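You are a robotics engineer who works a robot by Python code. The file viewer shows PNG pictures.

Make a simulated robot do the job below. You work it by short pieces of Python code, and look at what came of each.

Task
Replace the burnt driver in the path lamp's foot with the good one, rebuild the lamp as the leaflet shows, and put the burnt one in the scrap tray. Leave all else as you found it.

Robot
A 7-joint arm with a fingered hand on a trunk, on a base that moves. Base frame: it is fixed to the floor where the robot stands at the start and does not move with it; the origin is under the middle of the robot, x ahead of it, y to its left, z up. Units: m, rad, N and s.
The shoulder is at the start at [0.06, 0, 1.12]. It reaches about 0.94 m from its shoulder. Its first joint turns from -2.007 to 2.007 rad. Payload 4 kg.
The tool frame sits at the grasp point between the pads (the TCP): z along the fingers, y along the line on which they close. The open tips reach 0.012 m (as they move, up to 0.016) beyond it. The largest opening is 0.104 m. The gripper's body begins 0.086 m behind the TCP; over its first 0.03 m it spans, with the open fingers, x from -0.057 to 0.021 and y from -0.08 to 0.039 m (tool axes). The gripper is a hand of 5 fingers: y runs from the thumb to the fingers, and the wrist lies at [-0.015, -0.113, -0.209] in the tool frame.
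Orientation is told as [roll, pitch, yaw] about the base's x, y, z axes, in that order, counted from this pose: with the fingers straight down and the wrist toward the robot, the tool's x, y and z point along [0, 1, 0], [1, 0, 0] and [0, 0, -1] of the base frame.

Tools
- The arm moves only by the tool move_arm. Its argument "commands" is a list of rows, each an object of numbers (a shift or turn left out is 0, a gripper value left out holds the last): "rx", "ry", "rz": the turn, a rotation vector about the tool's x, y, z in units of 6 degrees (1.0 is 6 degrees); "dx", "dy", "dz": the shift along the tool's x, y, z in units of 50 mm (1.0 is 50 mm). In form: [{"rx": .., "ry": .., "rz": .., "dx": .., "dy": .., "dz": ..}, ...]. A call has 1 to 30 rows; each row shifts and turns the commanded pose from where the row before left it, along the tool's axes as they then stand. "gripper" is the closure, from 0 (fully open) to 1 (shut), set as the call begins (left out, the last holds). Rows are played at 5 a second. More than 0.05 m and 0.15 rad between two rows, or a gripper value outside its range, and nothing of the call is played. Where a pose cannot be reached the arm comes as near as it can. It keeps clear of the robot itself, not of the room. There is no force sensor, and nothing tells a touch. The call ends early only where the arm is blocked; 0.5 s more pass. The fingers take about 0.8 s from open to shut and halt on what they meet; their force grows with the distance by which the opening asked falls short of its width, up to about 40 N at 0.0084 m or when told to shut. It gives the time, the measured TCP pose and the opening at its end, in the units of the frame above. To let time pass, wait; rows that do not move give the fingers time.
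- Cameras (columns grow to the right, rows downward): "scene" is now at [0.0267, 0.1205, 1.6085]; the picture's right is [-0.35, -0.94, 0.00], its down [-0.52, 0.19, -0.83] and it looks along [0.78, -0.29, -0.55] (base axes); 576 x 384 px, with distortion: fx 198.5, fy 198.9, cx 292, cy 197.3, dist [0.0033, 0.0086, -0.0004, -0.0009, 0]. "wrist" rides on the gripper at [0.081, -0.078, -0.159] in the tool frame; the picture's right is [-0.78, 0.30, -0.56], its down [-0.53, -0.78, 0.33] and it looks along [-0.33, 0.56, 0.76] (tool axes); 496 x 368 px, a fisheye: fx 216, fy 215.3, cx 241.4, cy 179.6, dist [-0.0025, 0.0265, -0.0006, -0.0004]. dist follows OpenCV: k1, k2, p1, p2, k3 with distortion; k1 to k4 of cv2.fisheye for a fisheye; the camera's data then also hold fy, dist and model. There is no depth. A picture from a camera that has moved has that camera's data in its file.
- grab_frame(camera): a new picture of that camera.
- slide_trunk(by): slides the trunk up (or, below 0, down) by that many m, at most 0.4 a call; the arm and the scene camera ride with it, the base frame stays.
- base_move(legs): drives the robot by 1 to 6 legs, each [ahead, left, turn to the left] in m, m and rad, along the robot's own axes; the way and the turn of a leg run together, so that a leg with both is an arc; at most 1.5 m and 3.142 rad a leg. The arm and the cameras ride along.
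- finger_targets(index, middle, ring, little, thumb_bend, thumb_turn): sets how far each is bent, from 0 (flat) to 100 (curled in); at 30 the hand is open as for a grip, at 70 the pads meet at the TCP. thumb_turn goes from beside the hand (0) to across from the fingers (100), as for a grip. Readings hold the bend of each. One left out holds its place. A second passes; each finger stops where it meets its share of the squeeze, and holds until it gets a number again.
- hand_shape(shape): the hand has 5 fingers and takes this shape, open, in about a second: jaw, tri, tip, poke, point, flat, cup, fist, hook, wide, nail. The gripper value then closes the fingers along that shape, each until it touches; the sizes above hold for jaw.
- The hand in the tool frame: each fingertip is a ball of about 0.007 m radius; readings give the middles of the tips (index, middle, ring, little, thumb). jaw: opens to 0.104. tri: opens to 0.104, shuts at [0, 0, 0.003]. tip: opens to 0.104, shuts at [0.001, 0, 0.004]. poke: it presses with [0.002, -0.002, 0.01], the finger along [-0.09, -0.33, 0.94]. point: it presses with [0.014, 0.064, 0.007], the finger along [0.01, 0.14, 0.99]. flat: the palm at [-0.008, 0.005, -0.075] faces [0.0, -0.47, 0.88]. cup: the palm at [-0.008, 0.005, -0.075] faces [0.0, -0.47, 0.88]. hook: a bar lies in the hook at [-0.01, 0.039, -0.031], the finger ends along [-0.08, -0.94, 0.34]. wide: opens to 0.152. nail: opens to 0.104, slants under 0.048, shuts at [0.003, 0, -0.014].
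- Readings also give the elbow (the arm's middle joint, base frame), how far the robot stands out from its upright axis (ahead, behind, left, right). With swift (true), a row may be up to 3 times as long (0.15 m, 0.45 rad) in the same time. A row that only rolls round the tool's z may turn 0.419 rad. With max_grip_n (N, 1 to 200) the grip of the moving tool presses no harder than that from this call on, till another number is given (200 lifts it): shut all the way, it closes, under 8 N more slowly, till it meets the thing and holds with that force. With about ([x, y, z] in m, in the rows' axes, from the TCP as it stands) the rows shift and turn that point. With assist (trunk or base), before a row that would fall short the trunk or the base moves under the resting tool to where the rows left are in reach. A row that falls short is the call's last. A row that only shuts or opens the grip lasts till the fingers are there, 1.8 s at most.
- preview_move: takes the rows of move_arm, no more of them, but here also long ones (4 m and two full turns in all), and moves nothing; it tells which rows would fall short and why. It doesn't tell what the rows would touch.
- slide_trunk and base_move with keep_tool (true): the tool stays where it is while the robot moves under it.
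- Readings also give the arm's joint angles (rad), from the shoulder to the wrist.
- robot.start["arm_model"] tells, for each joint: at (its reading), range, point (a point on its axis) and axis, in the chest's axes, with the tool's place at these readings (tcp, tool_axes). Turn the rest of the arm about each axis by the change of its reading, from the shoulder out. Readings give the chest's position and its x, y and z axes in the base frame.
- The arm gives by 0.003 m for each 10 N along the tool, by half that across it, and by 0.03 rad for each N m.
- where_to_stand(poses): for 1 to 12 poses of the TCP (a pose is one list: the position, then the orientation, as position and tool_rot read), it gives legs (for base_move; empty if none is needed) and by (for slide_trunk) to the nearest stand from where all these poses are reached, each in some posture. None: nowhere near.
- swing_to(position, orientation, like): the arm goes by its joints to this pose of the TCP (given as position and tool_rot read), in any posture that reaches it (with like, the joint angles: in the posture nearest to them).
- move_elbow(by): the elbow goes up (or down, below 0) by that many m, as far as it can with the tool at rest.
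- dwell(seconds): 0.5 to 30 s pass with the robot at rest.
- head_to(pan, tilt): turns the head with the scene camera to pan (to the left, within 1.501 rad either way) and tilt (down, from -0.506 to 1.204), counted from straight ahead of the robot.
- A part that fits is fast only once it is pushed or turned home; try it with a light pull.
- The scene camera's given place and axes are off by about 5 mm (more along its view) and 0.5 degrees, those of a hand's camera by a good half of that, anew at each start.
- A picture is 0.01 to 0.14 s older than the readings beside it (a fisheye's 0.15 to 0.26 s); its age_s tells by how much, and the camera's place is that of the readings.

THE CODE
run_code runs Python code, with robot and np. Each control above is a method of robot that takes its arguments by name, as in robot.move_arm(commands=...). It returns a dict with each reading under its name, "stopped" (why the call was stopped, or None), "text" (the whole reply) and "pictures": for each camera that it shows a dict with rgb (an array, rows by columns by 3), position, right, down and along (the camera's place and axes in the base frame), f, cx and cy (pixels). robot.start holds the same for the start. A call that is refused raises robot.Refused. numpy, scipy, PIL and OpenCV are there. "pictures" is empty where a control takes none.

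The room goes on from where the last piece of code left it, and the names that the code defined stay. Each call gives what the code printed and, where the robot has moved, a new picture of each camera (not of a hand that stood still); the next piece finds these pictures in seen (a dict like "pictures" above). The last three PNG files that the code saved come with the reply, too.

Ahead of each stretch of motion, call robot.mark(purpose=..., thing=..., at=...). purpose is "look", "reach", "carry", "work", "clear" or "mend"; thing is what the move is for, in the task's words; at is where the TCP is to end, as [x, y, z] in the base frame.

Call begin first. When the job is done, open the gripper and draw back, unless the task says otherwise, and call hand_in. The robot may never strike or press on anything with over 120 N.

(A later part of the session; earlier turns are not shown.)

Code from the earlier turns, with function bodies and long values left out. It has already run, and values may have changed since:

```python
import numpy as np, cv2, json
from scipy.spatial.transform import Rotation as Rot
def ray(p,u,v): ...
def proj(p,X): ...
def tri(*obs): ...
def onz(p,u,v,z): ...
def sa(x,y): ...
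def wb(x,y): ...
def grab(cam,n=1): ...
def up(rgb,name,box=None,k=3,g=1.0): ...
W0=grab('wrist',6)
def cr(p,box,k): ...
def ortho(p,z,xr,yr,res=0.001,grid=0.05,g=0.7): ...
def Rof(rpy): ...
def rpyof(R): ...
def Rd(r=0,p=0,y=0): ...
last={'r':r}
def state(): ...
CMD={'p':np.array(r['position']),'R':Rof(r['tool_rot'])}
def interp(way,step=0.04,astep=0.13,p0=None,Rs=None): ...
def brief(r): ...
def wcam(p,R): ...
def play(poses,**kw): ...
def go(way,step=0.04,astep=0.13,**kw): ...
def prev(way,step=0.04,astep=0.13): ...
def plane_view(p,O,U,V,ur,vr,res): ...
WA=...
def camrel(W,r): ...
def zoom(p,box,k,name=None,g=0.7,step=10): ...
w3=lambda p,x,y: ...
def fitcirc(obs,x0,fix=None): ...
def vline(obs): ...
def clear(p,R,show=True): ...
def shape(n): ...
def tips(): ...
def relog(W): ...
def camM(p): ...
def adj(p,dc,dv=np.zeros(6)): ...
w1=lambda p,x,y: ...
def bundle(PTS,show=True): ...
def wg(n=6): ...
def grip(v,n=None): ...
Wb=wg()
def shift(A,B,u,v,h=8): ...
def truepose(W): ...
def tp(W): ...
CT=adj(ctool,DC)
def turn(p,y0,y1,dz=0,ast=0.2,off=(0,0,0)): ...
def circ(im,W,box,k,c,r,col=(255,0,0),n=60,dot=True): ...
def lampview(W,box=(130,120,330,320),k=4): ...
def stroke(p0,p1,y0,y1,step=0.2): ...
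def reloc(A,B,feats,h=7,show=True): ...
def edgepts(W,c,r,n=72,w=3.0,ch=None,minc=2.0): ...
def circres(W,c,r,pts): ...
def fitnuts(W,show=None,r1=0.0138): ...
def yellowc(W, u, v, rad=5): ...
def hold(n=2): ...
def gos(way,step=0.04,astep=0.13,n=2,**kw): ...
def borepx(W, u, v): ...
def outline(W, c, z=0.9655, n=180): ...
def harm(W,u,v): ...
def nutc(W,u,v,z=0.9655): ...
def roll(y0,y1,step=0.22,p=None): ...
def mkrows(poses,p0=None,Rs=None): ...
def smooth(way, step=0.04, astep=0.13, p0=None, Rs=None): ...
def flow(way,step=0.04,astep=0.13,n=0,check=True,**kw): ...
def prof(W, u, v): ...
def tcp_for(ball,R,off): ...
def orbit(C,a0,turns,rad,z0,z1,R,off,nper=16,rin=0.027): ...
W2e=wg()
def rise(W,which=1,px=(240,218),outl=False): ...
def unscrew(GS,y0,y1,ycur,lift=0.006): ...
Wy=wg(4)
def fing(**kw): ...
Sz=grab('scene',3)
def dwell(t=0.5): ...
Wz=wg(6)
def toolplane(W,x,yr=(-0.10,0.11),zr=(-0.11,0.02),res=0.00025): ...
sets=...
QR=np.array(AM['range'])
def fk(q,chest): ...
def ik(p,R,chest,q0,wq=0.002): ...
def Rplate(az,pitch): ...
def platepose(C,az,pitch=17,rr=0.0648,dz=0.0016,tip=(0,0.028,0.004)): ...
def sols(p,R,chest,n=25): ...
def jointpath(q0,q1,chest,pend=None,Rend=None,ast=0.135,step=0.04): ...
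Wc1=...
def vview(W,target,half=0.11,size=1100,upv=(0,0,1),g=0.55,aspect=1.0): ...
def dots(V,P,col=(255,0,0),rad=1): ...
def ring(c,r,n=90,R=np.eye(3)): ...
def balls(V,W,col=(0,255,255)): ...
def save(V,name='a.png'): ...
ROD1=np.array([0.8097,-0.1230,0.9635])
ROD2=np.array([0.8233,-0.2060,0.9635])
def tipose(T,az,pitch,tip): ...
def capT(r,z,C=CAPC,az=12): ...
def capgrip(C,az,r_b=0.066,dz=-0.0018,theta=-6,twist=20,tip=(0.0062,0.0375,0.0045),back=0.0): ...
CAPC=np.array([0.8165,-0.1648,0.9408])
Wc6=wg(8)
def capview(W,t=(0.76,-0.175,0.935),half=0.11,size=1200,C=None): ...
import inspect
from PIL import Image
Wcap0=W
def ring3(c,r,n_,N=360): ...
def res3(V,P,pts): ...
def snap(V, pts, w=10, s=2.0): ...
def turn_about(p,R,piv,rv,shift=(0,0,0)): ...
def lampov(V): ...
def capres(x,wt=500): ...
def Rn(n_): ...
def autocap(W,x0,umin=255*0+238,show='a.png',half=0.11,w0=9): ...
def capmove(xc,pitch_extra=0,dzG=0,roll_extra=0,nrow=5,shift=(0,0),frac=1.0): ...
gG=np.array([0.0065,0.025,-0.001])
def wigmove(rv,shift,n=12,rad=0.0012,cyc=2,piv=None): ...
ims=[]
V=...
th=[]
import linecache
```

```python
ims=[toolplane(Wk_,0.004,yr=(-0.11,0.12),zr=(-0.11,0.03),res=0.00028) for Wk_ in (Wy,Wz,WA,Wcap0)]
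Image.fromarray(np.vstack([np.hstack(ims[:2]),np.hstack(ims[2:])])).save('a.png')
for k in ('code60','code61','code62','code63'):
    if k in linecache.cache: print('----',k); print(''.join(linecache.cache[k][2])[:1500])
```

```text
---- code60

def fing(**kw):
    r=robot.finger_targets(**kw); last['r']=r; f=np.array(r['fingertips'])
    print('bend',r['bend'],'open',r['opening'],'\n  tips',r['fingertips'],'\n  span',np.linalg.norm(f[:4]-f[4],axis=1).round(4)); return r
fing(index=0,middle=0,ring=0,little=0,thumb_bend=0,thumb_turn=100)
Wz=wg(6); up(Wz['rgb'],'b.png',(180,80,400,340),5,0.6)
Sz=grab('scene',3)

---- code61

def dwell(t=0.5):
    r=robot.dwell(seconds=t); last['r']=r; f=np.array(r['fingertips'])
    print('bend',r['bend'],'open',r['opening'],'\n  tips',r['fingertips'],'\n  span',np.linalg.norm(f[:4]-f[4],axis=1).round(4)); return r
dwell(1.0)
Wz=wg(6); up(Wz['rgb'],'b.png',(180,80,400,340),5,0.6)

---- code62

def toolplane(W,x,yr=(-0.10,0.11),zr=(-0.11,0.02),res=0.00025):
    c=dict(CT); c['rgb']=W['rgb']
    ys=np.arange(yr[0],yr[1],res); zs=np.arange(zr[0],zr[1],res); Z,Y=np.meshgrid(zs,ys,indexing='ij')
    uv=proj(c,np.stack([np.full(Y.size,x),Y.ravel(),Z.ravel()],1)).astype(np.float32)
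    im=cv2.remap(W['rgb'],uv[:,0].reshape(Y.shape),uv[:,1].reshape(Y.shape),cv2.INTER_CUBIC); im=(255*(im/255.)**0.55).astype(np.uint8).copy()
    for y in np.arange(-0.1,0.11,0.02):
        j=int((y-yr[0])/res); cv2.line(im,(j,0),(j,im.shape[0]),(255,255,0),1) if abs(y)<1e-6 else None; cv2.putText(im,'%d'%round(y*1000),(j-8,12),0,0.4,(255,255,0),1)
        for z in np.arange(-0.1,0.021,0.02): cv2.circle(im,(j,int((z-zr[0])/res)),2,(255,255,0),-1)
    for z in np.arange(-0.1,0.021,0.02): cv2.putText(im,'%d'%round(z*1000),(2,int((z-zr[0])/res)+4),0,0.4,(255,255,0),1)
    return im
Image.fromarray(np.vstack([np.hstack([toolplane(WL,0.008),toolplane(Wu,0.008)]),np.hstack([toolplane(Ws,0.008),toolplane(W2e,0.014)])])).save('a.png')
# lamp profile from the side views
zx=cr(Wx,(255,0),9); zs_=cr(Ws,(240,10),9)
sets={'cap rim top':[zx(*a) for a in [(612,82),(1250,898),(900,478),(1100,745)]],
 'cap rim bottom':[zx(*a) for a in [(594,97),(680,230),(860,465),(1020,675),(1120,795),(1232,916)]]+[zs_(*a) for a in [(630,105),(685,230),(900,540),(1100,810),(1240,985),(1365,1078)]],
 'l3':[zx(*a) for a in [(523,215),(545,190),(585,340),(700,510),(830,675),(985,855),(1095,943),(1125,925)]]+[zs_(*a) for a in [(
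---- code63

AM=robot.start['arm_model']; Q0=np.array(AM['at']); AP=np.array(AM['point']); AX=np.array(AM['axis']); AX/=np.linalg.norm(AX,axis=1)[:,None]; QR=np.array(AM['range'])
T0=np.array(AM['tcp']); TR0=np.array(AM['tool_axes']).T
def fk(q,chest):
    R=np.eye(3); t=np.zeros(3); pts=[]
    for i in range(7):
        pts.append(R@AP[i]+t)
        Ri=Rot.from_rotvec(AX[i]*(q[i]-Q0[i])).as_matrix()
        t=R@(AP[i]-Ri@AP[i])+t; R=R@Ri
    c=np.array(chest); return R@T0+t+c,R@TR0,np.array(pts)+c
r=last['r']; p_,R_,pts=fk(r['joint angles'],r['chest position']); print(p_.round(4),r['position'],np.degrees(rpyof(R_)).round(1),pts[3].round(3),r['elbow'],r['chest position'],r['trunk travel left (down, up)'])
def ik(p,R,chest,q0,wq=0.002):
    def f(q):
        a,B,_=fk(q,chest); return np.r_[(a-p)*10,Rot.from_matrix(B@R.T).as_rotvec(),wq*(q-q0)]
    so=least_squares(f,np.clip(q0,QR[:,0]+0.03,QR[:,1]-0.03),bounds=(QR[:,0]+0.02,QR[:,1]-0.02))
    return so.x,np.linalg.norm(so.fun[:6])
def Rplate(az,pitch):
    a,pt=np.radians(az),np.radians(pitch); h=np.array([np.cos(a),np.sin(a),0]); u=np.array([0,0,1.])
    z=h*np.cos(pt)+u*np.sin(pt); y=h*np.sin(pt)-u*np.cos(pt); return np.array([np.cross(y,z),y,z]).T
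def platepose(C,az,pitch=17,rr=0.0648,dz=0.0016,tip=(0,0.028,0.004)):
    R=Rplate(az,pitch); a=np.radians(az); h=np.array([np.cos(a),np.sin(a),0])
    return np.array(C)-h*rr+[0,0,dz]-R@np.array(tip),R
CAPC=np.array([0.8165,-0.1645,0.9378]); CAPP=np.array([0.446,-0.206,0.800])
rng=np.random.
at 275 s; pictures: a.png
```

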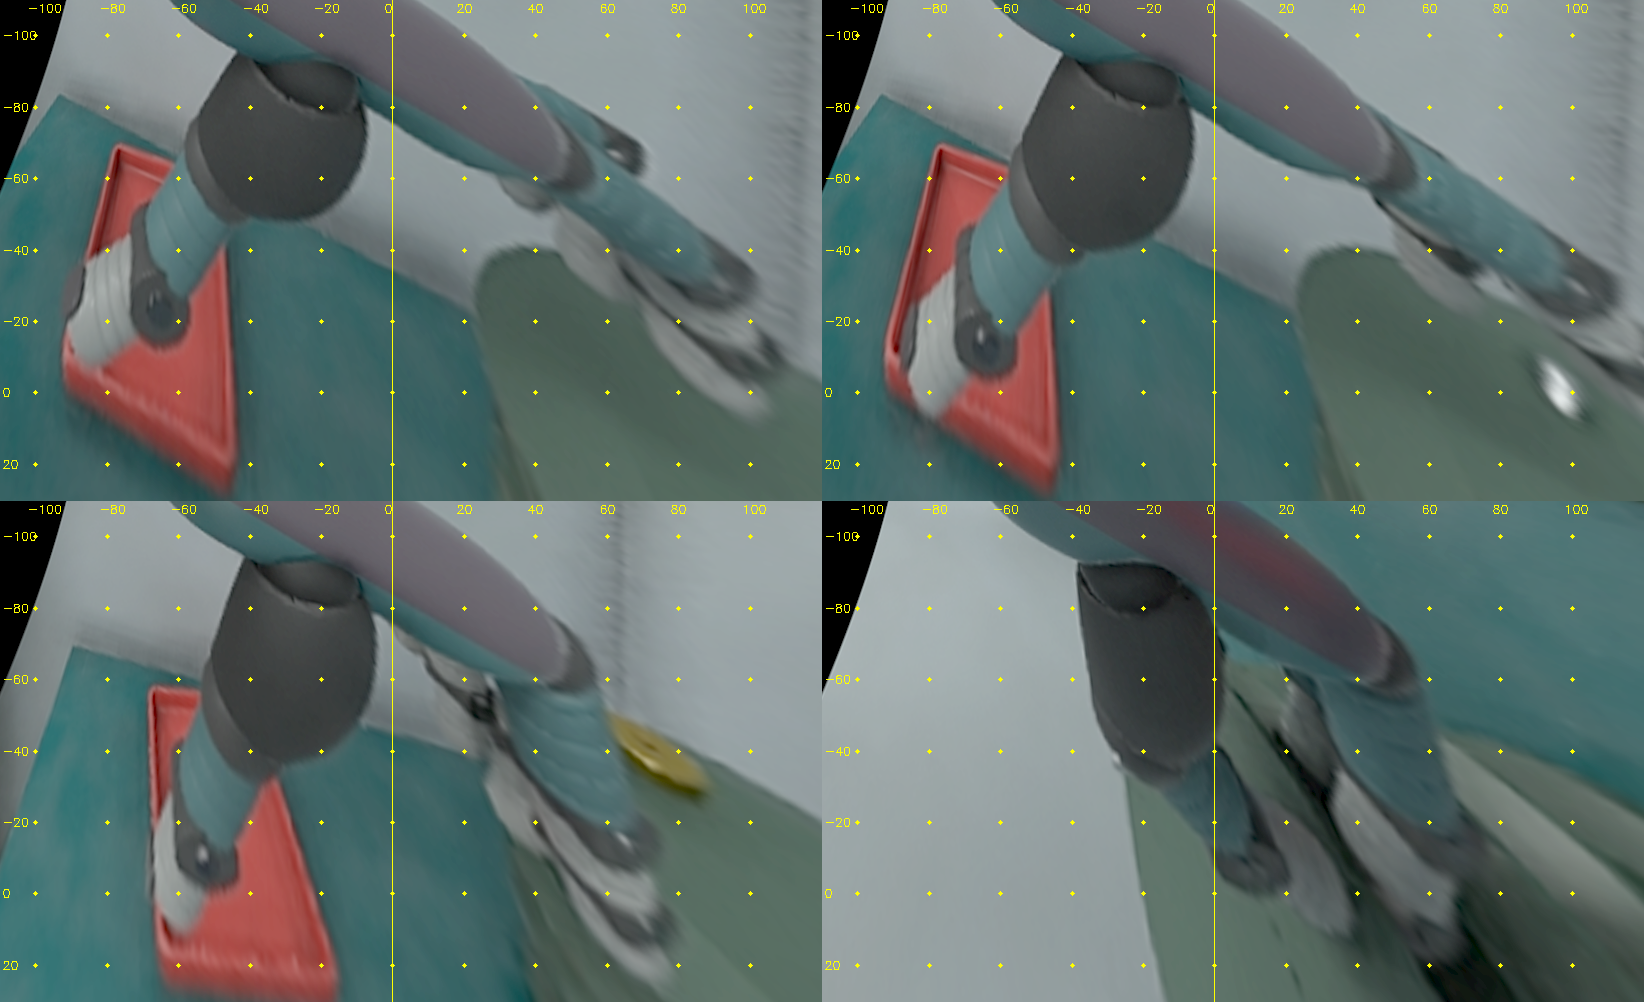

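```python
print(QR)
azr=np.radians(-95); rv=np.radians(8)*np.array([np.cos(azr),np.sin(azr),0])
ps=wigmove(rv,(0.0,0,-0.002),n=12,rad=0.001)
print(robot.preview_move(commands=mkrows(ps))['text'])
p,R=ps[-1]; print(R.round(3), 'pitch',np.degrees(np.arcsin(R[2,2])))
clear(p,R)
for ch in (1.119,1.05,1.0):
    q,e=ik(p,R,[0.1226,-0.06,ch],np.array(last['r']['joint angles'])); print(ch,q.round(2),round(e,4),fk(q,[0.1226,-0.06,ch])[2][[3,5]].round(3))
```

```text
[[-1.95477  1.95477]
 [-0.31416  2.70526]
 [-2.56563  2.56563]
 [ 0.03491  2.6529 ]
 [-2.86234  2.86234]
 [-2.00713  2.00713]
 [-3.00197  3.00197]]
every row is in reach
fingertips at the last pose, as now bent (base frame): [[0.762, -0.194, 0.954], [0.754, -0.176, 0.953], [0.687, -0.172, 0.961], [0.678, -0.162, 0.959], [0.745, -0.196, 0.961]]
[[ 0.14   0.384  0.913]
 [-0.986 -0.03   0.164]
 [ 0.091 -0.923  0.374]] pitch 21.988788889782647
clear back 0.164 (2) right 0.066 (6) table 0.090
1.119 [ 0.19  0.9  -0.26  2.02  2.6   1.2   0.21] 0.0 [[ 0.451 -0.112  1.337]
 [ 0.506 -0.205  1.004]]
1.05 [ 0.17  0.69 -0.29  2.07  2.51  1.07  0.3 ] 0.0 [[ 0.402 -0.098  1.32 ]
 [ 0.506 -0.205  1.004]]
1.0 [ 0.16  0.54 -0.3   2.08  2.43  0.95  0.39] 0.0 [[ 0.36  -0.089  1.3  ]
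 [ 0.506 -0.205  1.004]]
at 275 s; pictures: scene, wrist
```

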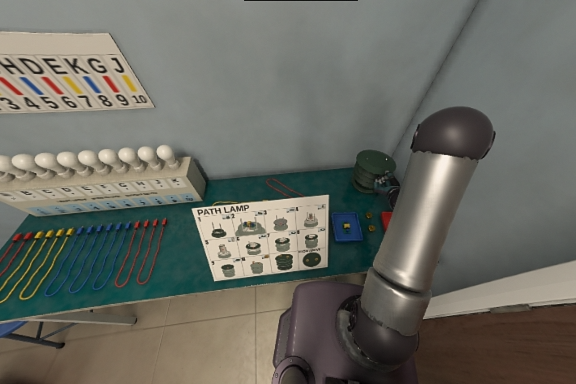

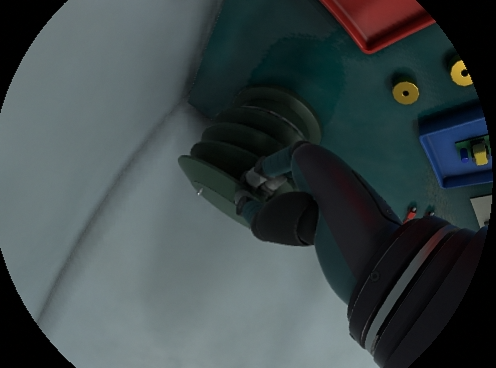

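```python
ps=wigmove(rv,(0.0,0,-0.0008),n=14,rad=0.0013)
robot.mark(purpose='mend',thing='lamp cap',at=ps[-1][0].tolist())
play(ps+[ps[-1]]*3)
W=wg(8); tp(W); tips(); Wcap7=W
V=vview(W,(0.785,-0.175,0.94),0.11,1300,aspect=0.7); dots(V,[[Rr[0],Rr[1],z] for z in (0.955,0.96,0.965) for Rr in (ROD1,ROD2)],(0,0,255),2); save(V,'a.png')
def sz(n=12,name='s.png',box=(335,135,425,215),k=12):
    S=grab('scene',n); Image.fromarray(cv2.resize((255*(S['rgb'][box[1]:box[3],box[0]:box[2]]/255.)**0.6).astype(np.uint8),None,fx=k,fy=k,interpolation=cv2.INTER_CUBIC)).save(name); return S
S=sz(k=8)
```

```text
t 278.8 pos [0.7418, -0.1875, 0.978] rpy [166.1  67.7  -5. ] open 0.0039 stopped None
   q [0.185, 0.894, -0.26, 2.028, 2.608, 1.194, 0.209] elbow [0.4479, -0.109, 1.3389] bend [50.0, 55.0, 95.0, 96.0, 74.0, 100.0]
   err mm [-0.6  1.2 -1.9] deg [-0.08  0.33 -0.22]
true [ 0.7432 -0.1884  0.9782] [166.17  67.68  -5.02] minus cmd [ 0.8  0.3 -1.7]
tips [[0.007, 0.0305, 0.0076], [-0.0121, 0.0267, 0.0019], [-0.0248, -0.007, -0.0553], [-0.0357, -0.0075, -0.0622], [0.0069, 0.0156, -0.005]] open 0.0039
at 279 s; pictures: scene, wrist, a.png, s.png
```

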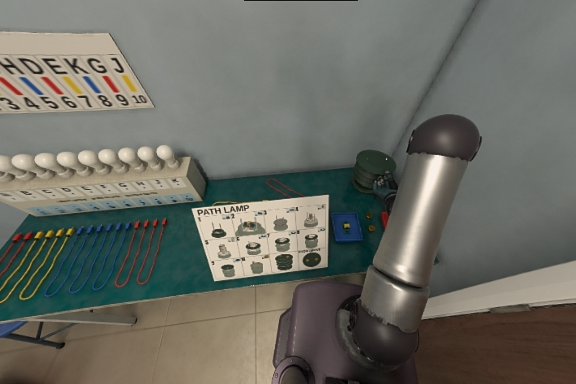

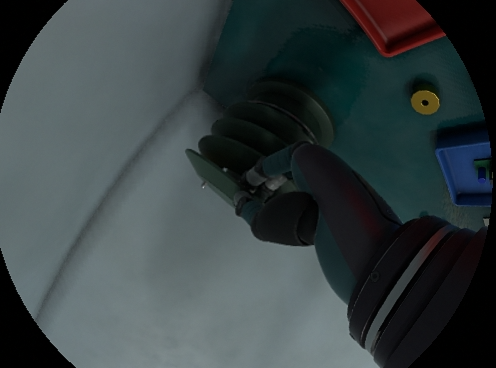

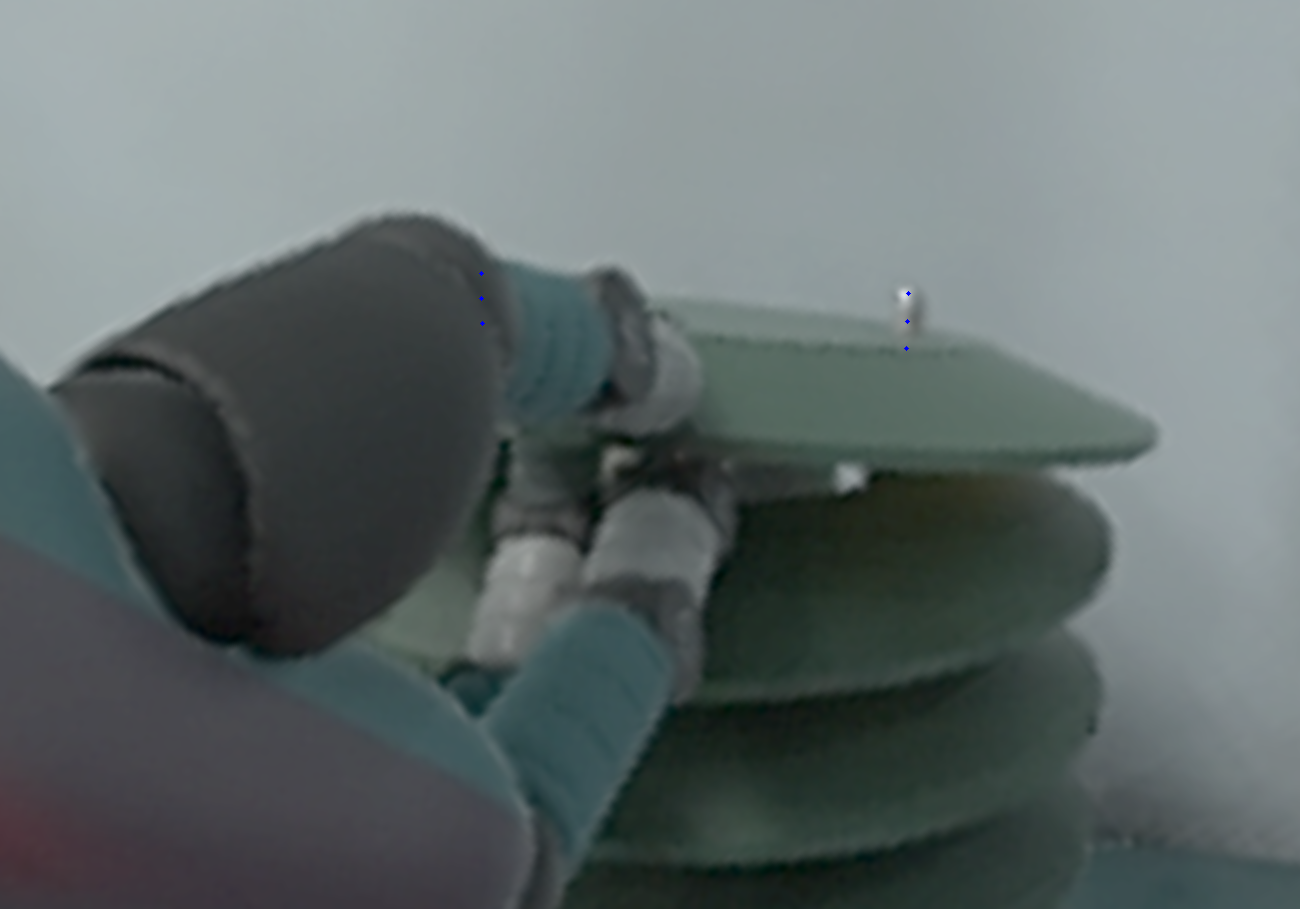

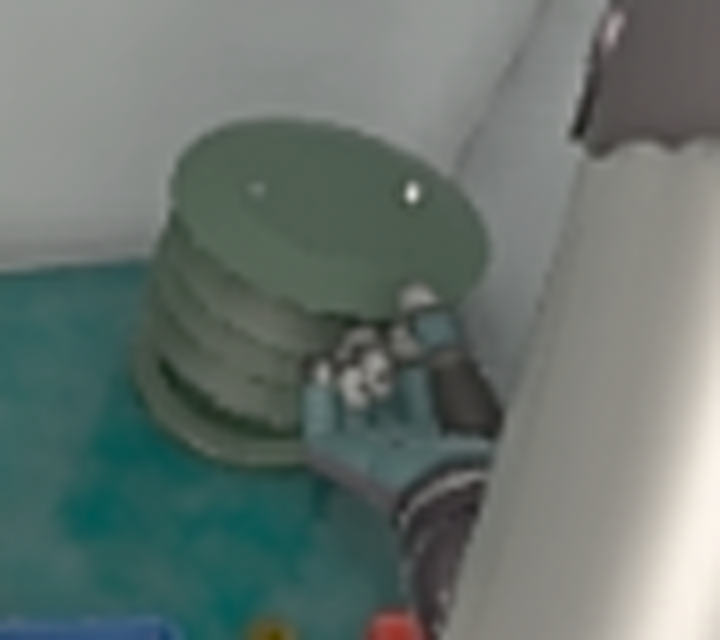

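```python
def handzoom(Wk_,box=(195,95,345,335),k=4):
    im=cv2.resize((255*(Wk_['rgb'][box[1]:box[3],box[0]:box[2]]/255.)**0.5).astype(np.uint8),None,fx=k,fy=k,interpolation=cv2.INTER_CUBIC)
    for u in range(200,345,20): cv2.putText(im,str(u),((u-box[0])*k,12),0,0.4,(255,255,0),1); cv2.line(im,(int((u-box[0]+.5)*k),14),(int((u-box[0]+.5)*k),22),(255,255,0),1)
    for v in range(100,335,20): cv2.putText(im,str(v),(0,(v-box[1])*k),0,0.4,(255,255,0),1); cv2.line(im,(26,int((v-box[1]+.5)*k)),(34,int((v-box[1]+.5)*k)),(255,255,0),1)
    return im
Image.fromarray(np.hstack([handzoom(k_) for k_ in (Wz,WA,Wc1)])).save('a.png')
Image.fromarray(np.hstack([handzoom(k_) for k_ in (Wc6,W2e,Wcap7)])).save('b.png')
```

```text
at 279 s; pictures: a.png, b.png
```

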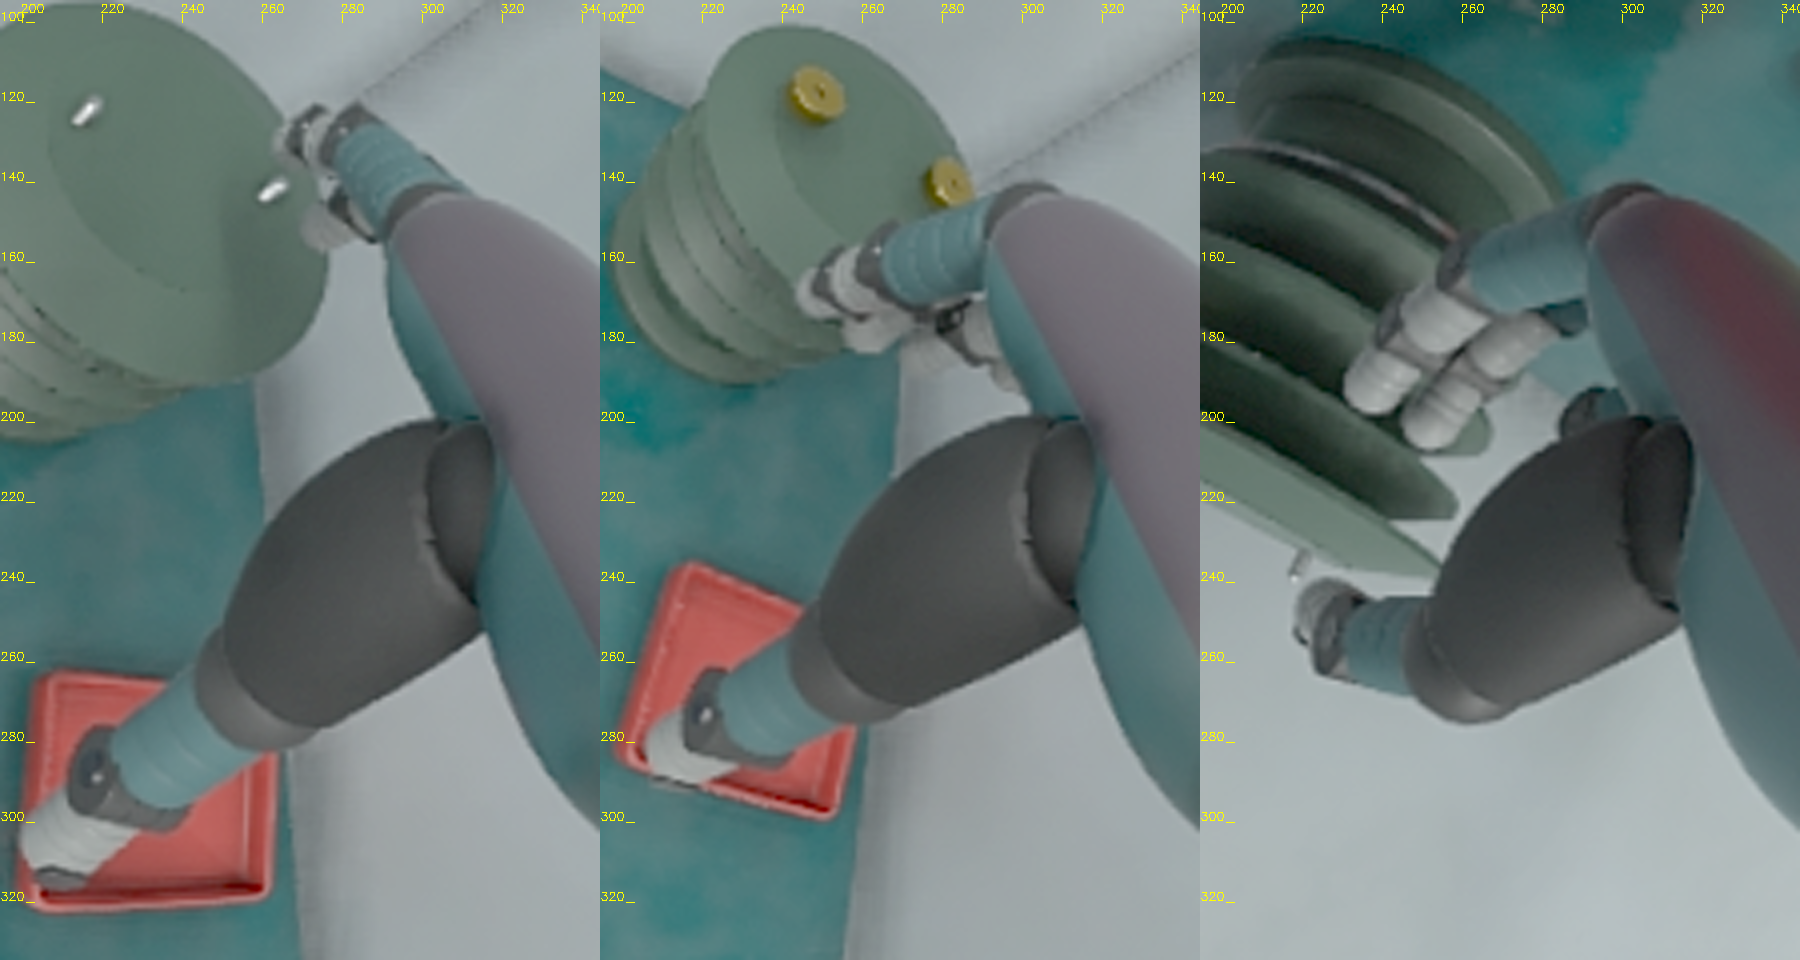

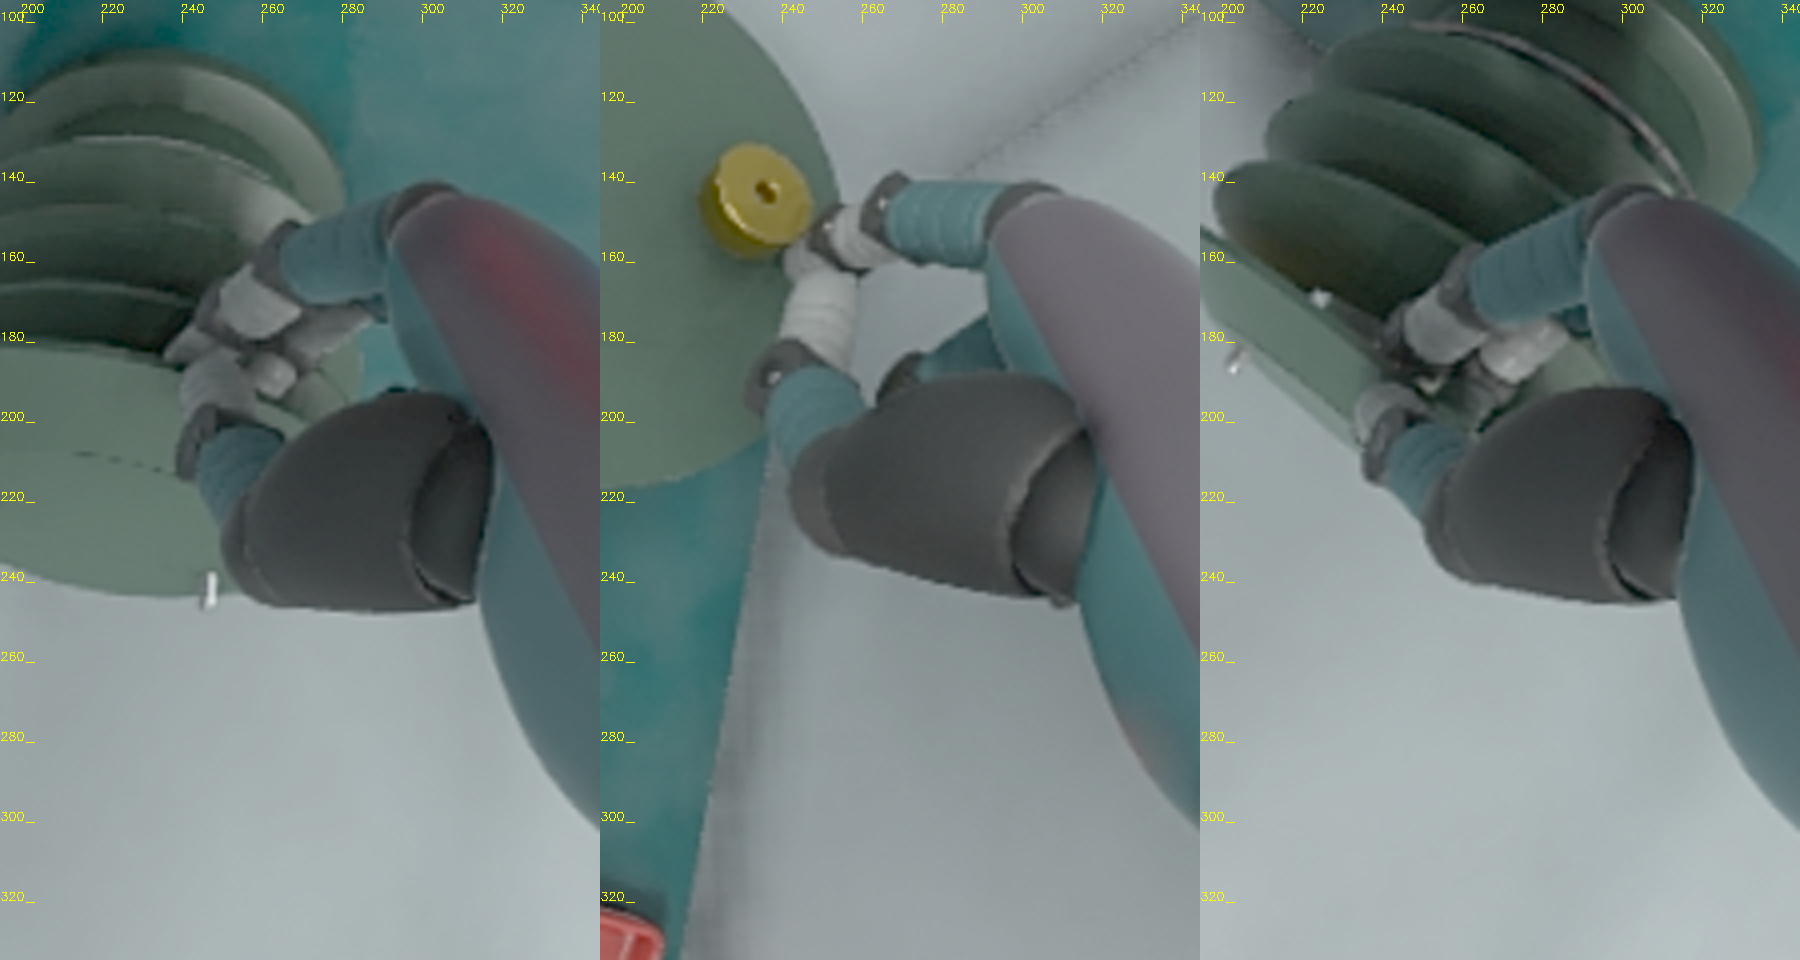

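```python
def onx(u,v,x):
    o,d=ray(CT,u,v); return (o+d*(x-o[0])/d[0]).round(4)
for nm,pts in {'b0':[(280.4,126.6),(269.6,127.6)],'b30':[(263.4,158.4),(249.6,165.4)],'b47':[(261,159.6),(246.6,172)],'b54tri':[(257.6,160),(242,176)],'point':[(265,145.4),(251.6,151.6)]}.items():
    for x in (0.0145,0.016,0.018):
        a,b=[onx(*p_,x) for p_ in pts]; print(nm,x,'PIP',a[1:],'DIP',b[1:],'len',np.linalg.norm(a-b).round(4))
print('middle PIP curled',[onx(269,189,x) for x in (-0.002,0.0,0.002)])
print('ring PIP curled',[onx(289,198,x) for x in (-0.021,-0.019,-0.017)])
print('tips px',proj(CT,[[0.006,0.059,0.003],[0.0062,0.0363,0.0048],[0.0143,0.0625,0.0008],[0.008,0.027,0.005]]).round(1))
print('thumb IP',[onx(*p_,0.010) for p_ in [(218,288),(221,273),(225,255)]],onx(243,206,0.015),onx(239,205,0.015))
def big(Wk_,box,k=10):
    im=cv2.resize((255*(Wk_['rgb'][box[1]:box[3],box[0]:box[2]]/255.)**0.5).astype(np.uint8),None,fx=k,fy=k,interpolation=cv2.INTER_CUBIC)
    for u in range(box[0],box[2],10): cv2.putText(im,str(u),((u-box[0])*k,12),0,0.4,(255,255,0),1); cv2.line(im,(int((u-box[0]+.5)*k),14),(int((u-box[0]+.5)*k),22),(255,255,0),1)
    for v in range(box[1],box[3],10): cv2.putText(im,str(v),(0,(v-box[1])*k),0,0.4,(255,255,0),1); cv2.line(im,(26,int((v-box[1]+.5)*k)),(34,int((v-box[1]+.5)*k)),(255,255,0),1)
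    return im
bx=(220,130,310,220)
Image.fromarray(np.vstack([np.hstack([big(k_,bx,7) for k_ in (WA,Wc6,Wc1)]),np.hstack([big(k_,bx,7) for k_ in (Wb,W2e,Wcap7)])])).save('a.png')
```

```text
b0 0.0145 PIP [ 0.0777 -0.0473] DIP [ 0.0925 -0.0269] len 0.0252
b0 0.016 PIP [ 0.0741 -0.0498] DIP [ 0.0886 -0.0299] len 0.0246
b0 0.018 PIP [ 0.0694 -0.0532] DIP [ 0.0833 -0.0339] len 0.0238
b30 0.0145 PIP [ 0.0432 -0.035 ] DIP [ 0.0462 -0.0134] len 0.0218
b30 0.016 PIP [ 0.0404 -0.0378] DIP [ 0.0434 -0.0167] len 0.0213
b30 0.018 PIP [ 0.0367 -0.0416] DIP [ 0.0396 -0.0211] len 0.0207
b47 0.0145 PIP [ 0.0437 -0.0315] DIP [ 0.0386 -0.0123] len 0.0199
b47 0.016 PIP [ 0.0409 -0.0344] DIP [ 0.0359 -0.0156] len 0.0195
b47 0.018 PIP [ 0.0372 -0.0383] DIP [ 0.0323 -0.0201] len 0.0188
b54tri 0.0145 PIP [ 0.0466 -0.0255] DIP [ 0.0367 -0.0057] len 0.0221
b54tri 0.016 PIP [ 0.0437 -0.0285] DIP [ 0.0341 -0.0092] len 0.0216
b54tri 0.018 PIP [ 0.0399 -0.0326] DIP [ 0.0306 -0.0139] len 0.0209
point 0.0145 PIP [ 0.063  -0.0299] DIP [ 0.0693 -0.0059] len 0.0248
point 0.016 PIP [ 0.0598 -0.0329] DIP [ 0.066  -0.0094] len 0.0243
point 0.018 PIP [ 0.0555 -0.0368] DIP [ 0.0615 -0.0141] len 0.0235
middle PIP curled [array([-0.002 ,  0.0228, -0.0309]), array([ 0.    ,  0.0204, -0.034 ]), array([ 0.002 ,  0.0179, -0.0371])]
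ring PIP curled [array([-0.021 ,  0.0234, -0.0362]), array([-0.019 ,  0.0214, -0.0386]), array([-0.017 ,  0.0194, -0.041 ])]
tips px [[250.1 166.9]
 [242.5 184.6]
 [246.1 159.1]
 [238.  191.3]]
thumb IP [array([ 0.01  , -0.0661, -0.0259]), array([ 0.01  , -0.0551, -0.0226]), array([ 0.01  , -0.0409, -0.0188])] [ 0.015  -0.0037 -0.0293] [ 0.015  -0.0007 -0.0222]
at 279 s; pictures: a.png
```

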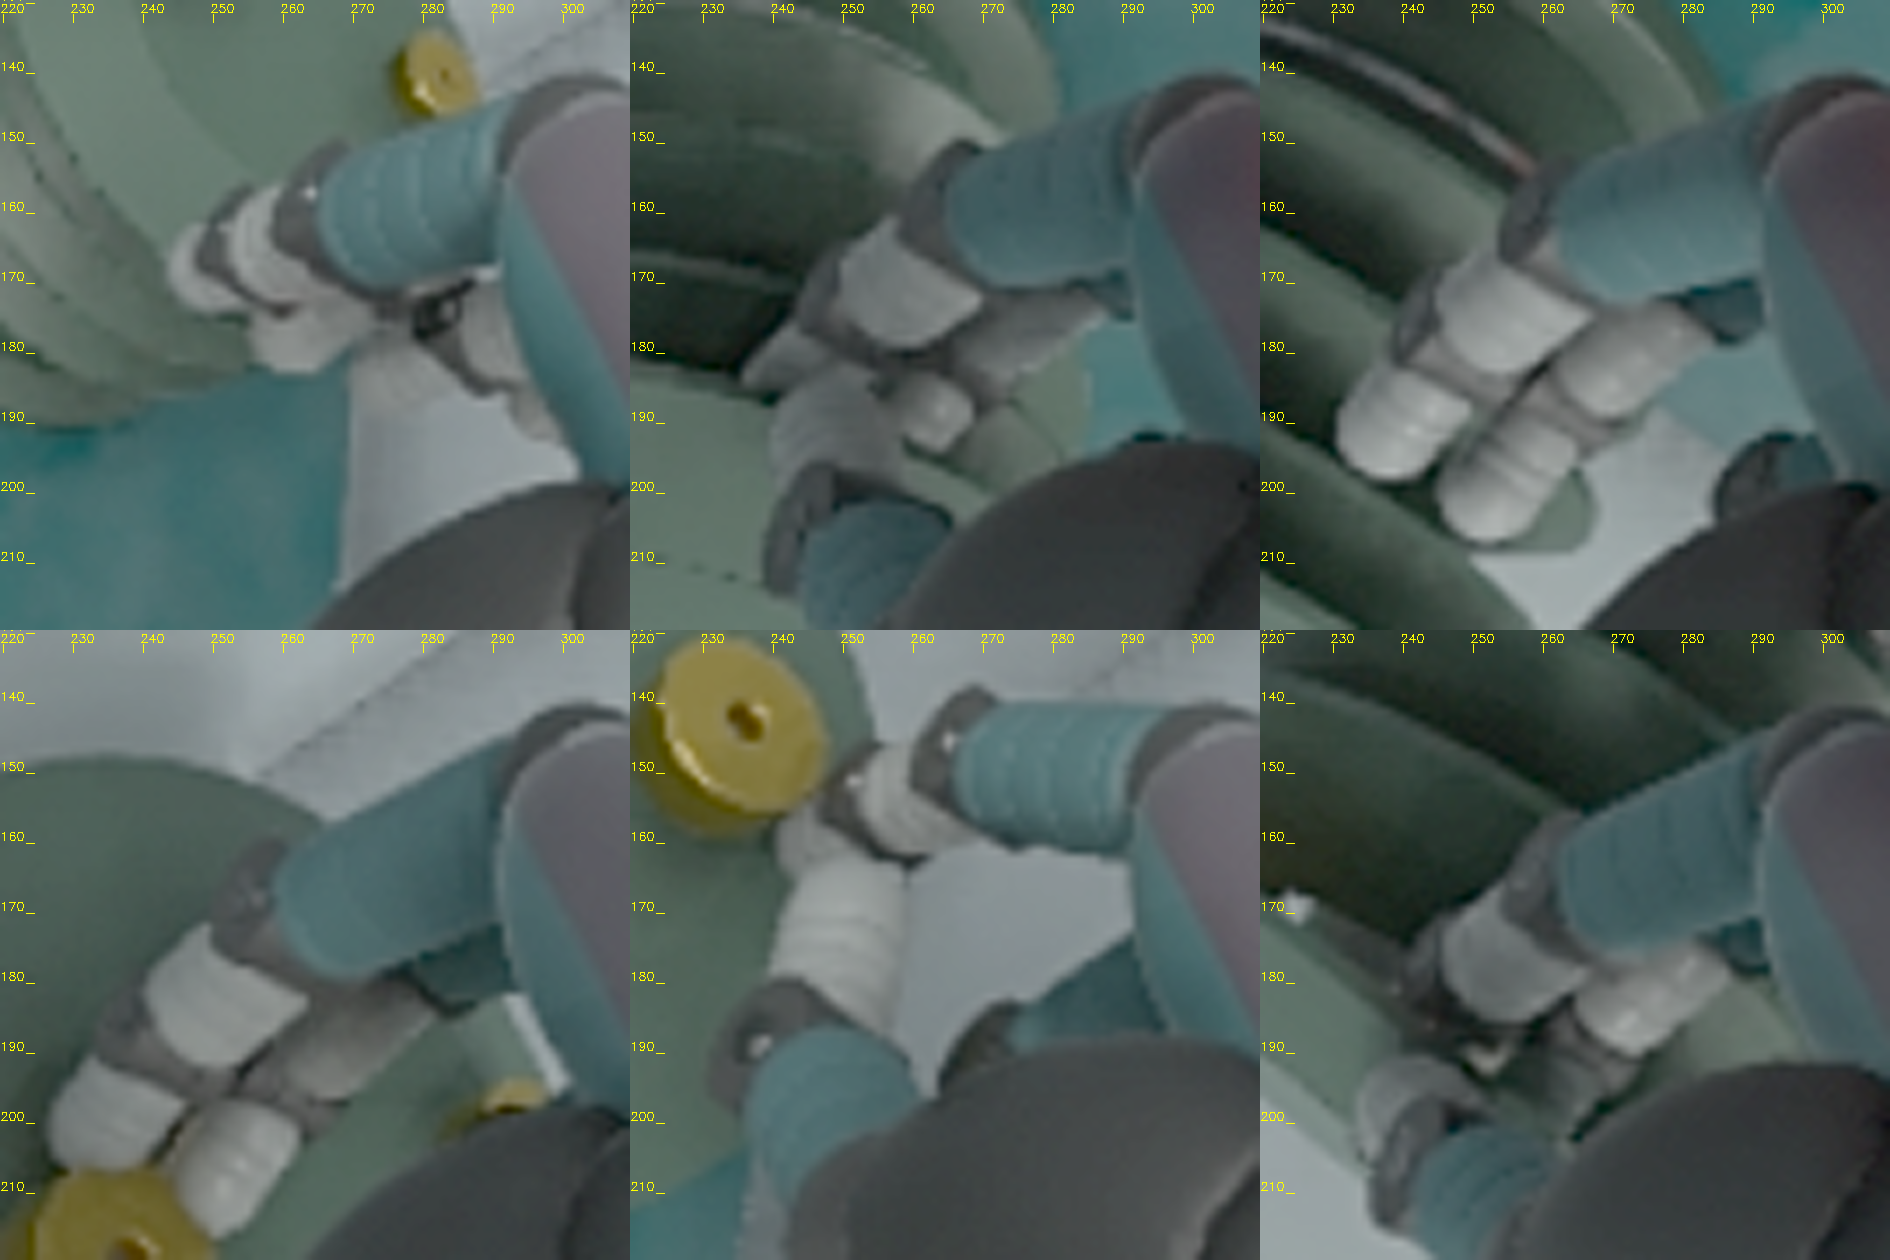

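```python
def k4pose(C,az,pitch=6,twist=5,rt=0.0565,dz=0.0045,back=0.0,slope=28,tip=(-0.011,0.035,0.002)):
    # pose with the middle between index and ring tips at radius rt, dz over the rim's plane
    a=np.radians(az); h=np.array([np.cos(a),np.sin(a),0]); R=Rplate(az-twist,pitch); s_=np.radians(slope)
    return np.array(C)-h*rt+[0,0,dz]-R@np.array(tip)-back*(h*np.cos(s_)+np.array([0,0,np.sin(s_)])),R
G=CMD['p']+CMD['R']@gG; print('G',G.round(4))
Rr_=Rplate(7,0); Rr_=Rot.from_rotvec(np.radians(3)*Rr_[:,2]*-1).as_matrix()@Rr_; print(Rr_.round(3))
pr_=np.array([G[0]-0.002,G[1],0.9485])-Rr_@gG
ps=interp([(pr_,Rr_)],0.01,0.06)
ps=[(G+(np.array([G[0]-0.002,G[1],0.9485])-G)*(i+1)/len(ps)-R@gG,R) for i,(p,R) in enumerate(ps)]
print(robot.preview_move(commands=mkrows(ps))['text'])
robot.mark(purpose='mend',thing='lamp cap',at=pr_.tolist())
play(ps)
fing(index=48,middle=48,thumb_bend=45)
W=wg(6); tp(W)
V=capview(W); lampov(V); save(V,'a.png')
```

```text
G [ 0.752  -0.196   0.9571]
[[ 0.122  0.006  0.993]
 [-0.991 -0.052  0.122]
 [ 0.052 -0.999 -0.   ]]
every row is in reach
fingertips at the last pose, as now bent (base frame): [[0.759, -0.195, 0.942], [0.752, -0.176, 0.945], [0.693, -0.168, 0.978], [0.685, -0.158, 0.978], [0.747, -0.195, 0.957]]
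t 280.8 pos [0.7504, -0.1876, 0.974] rpy [ 89.4  87.1 -83.6] open 0.0013 stopped None
   q [0.143, 0.677, -0.25, 1.986, 2.318, 0.604, 0.531] elbow [0.3992, -0.0932, 1.3938] bend [52.0, 57.0, 95.0, 96.0, 74.0, 100.0]
   err mm [0.4 0.5 0.9] deg [0.09 0.04 0.02]
bend [48.0, 47.0, 95.0, 96.0, 60.0, 99.0] open 0.0398 
  tips [[0.007, 0.0333, 0.0066], [-0.0127, 0.0355, 0.006], [-0.0248, -0.007, -0.0553], [-0.0357, -0.0075, -0.0622], [0.0038, -0.0217, 0.0034]] 
  span [0.0552 0.0596 0.0669 0.0779]
true [ 0.7504 -0.1881  0.9753] [ 91.23  87.24 -81.85] minus cmd [0.4 0.1 2.2]
at 284 s; pictures: scene, wrist, a.png
```

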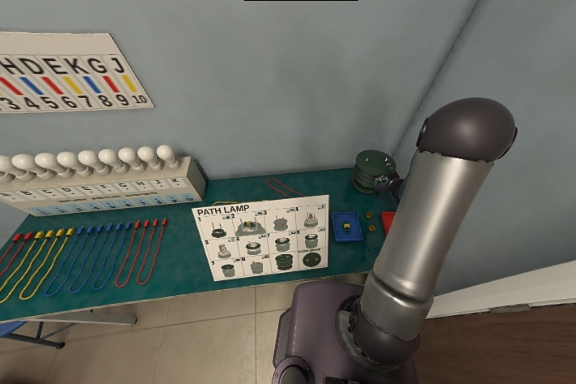

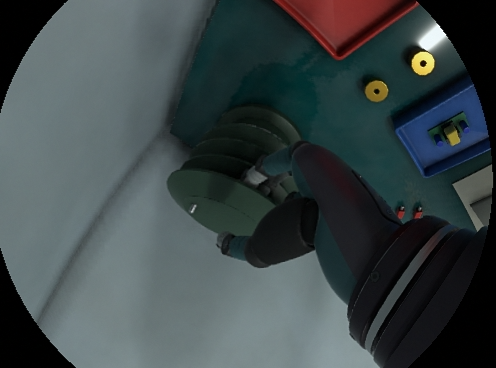

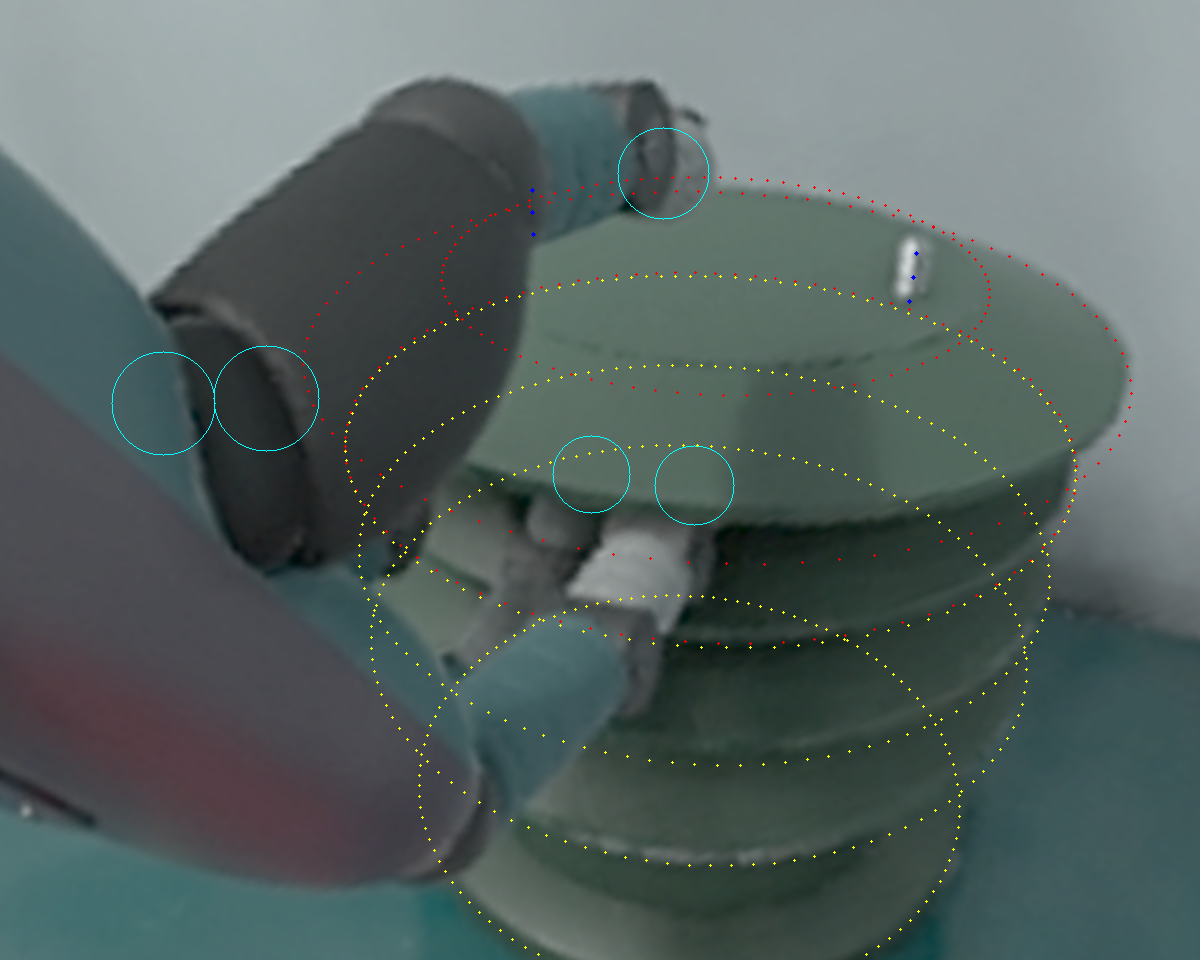

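```python
pk,Rk=k4pose(CAPC,12,pitch=10,twist=5,tip=(-0.011,0.040,0.002),back=0.050,slope=22,dz=0.0035)
p,R=CMD['p'],CMD['R']
way=[(p+np.array([-0.018,-0.002,-0.005]),R,0.012),(p+np.array([-0.033,0.0,-0.008]),R,0.015),(pk,Rk,0.02)]
print(pk,p); 
robot.mark(purpose='mend',thing='lamp cap',at=pk.tolist())
flow(way)
fing(index=44,middle=95,ring=44,little=96,thumb_bend=45); dwell(0.8)
W=wg(8); tp(W); Wk0=W
V=capview(W); lampov(V); save(V,'a.png')
Image.fromarray(big(W,(220,130,320,230),10)).save('b.png')
```

```text
[ 0.70838    -0.19819017  0.96461468] [ 0.75004469 -0.18813162  0.97312555]
t 285.0 pos [0.7081, -0.1968, 0.9647] rpy [-179.3   79.9    7.4] open 0.0585 stopped None
   q [0.201, 0.773, -0.29, 2.114, 2.454, 0.99, 0.374] elbow [0.4196, -0.1091, 1.3714] bend [48.0, 48.0, 95.0, 96.0, 47.0, 99.0]
   err mm [-0.3  1.4  0.1] deg [ 0.14 -0.11 -0.26]
bend [44.0, 89.0, 65.0, 96.0, 44.0, 100.0] open 0.0669 
  tips [[0.0063, 0.0411, 0.004], [-0.0099, -0.0177, -0.0361], [-0.0272, 0.0231, -0.0119], [-0.0339, -0.0127, -0.0604], [-0.0006, -0.0411, 0.003]] 
  span [0.0825 0.0465 0.0711 0.077 ]
bend [44.0, 95.0, 47.0, 96.0, 44.0, 100.0] open 0.0669 
  tips [[0.0063, 0.0411, 0.004], [-0.0099, -0.0123, -0.0483], [-0.0267, 0.0385, -0.0015], [-0.0339, -0.0127, -0.0604], [-0.0006, -0.0411, 0.003]] 
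  span [0.0825 0.0596 0.0839 0.077 ]
true [ 0.7109 -0.1984  0.9653] [-178.83   79.81    7.84] minus cmd [ 2.5 -0.2  0.7]
at 287 s; pictures: scene, wrist, a.png, b.png
```

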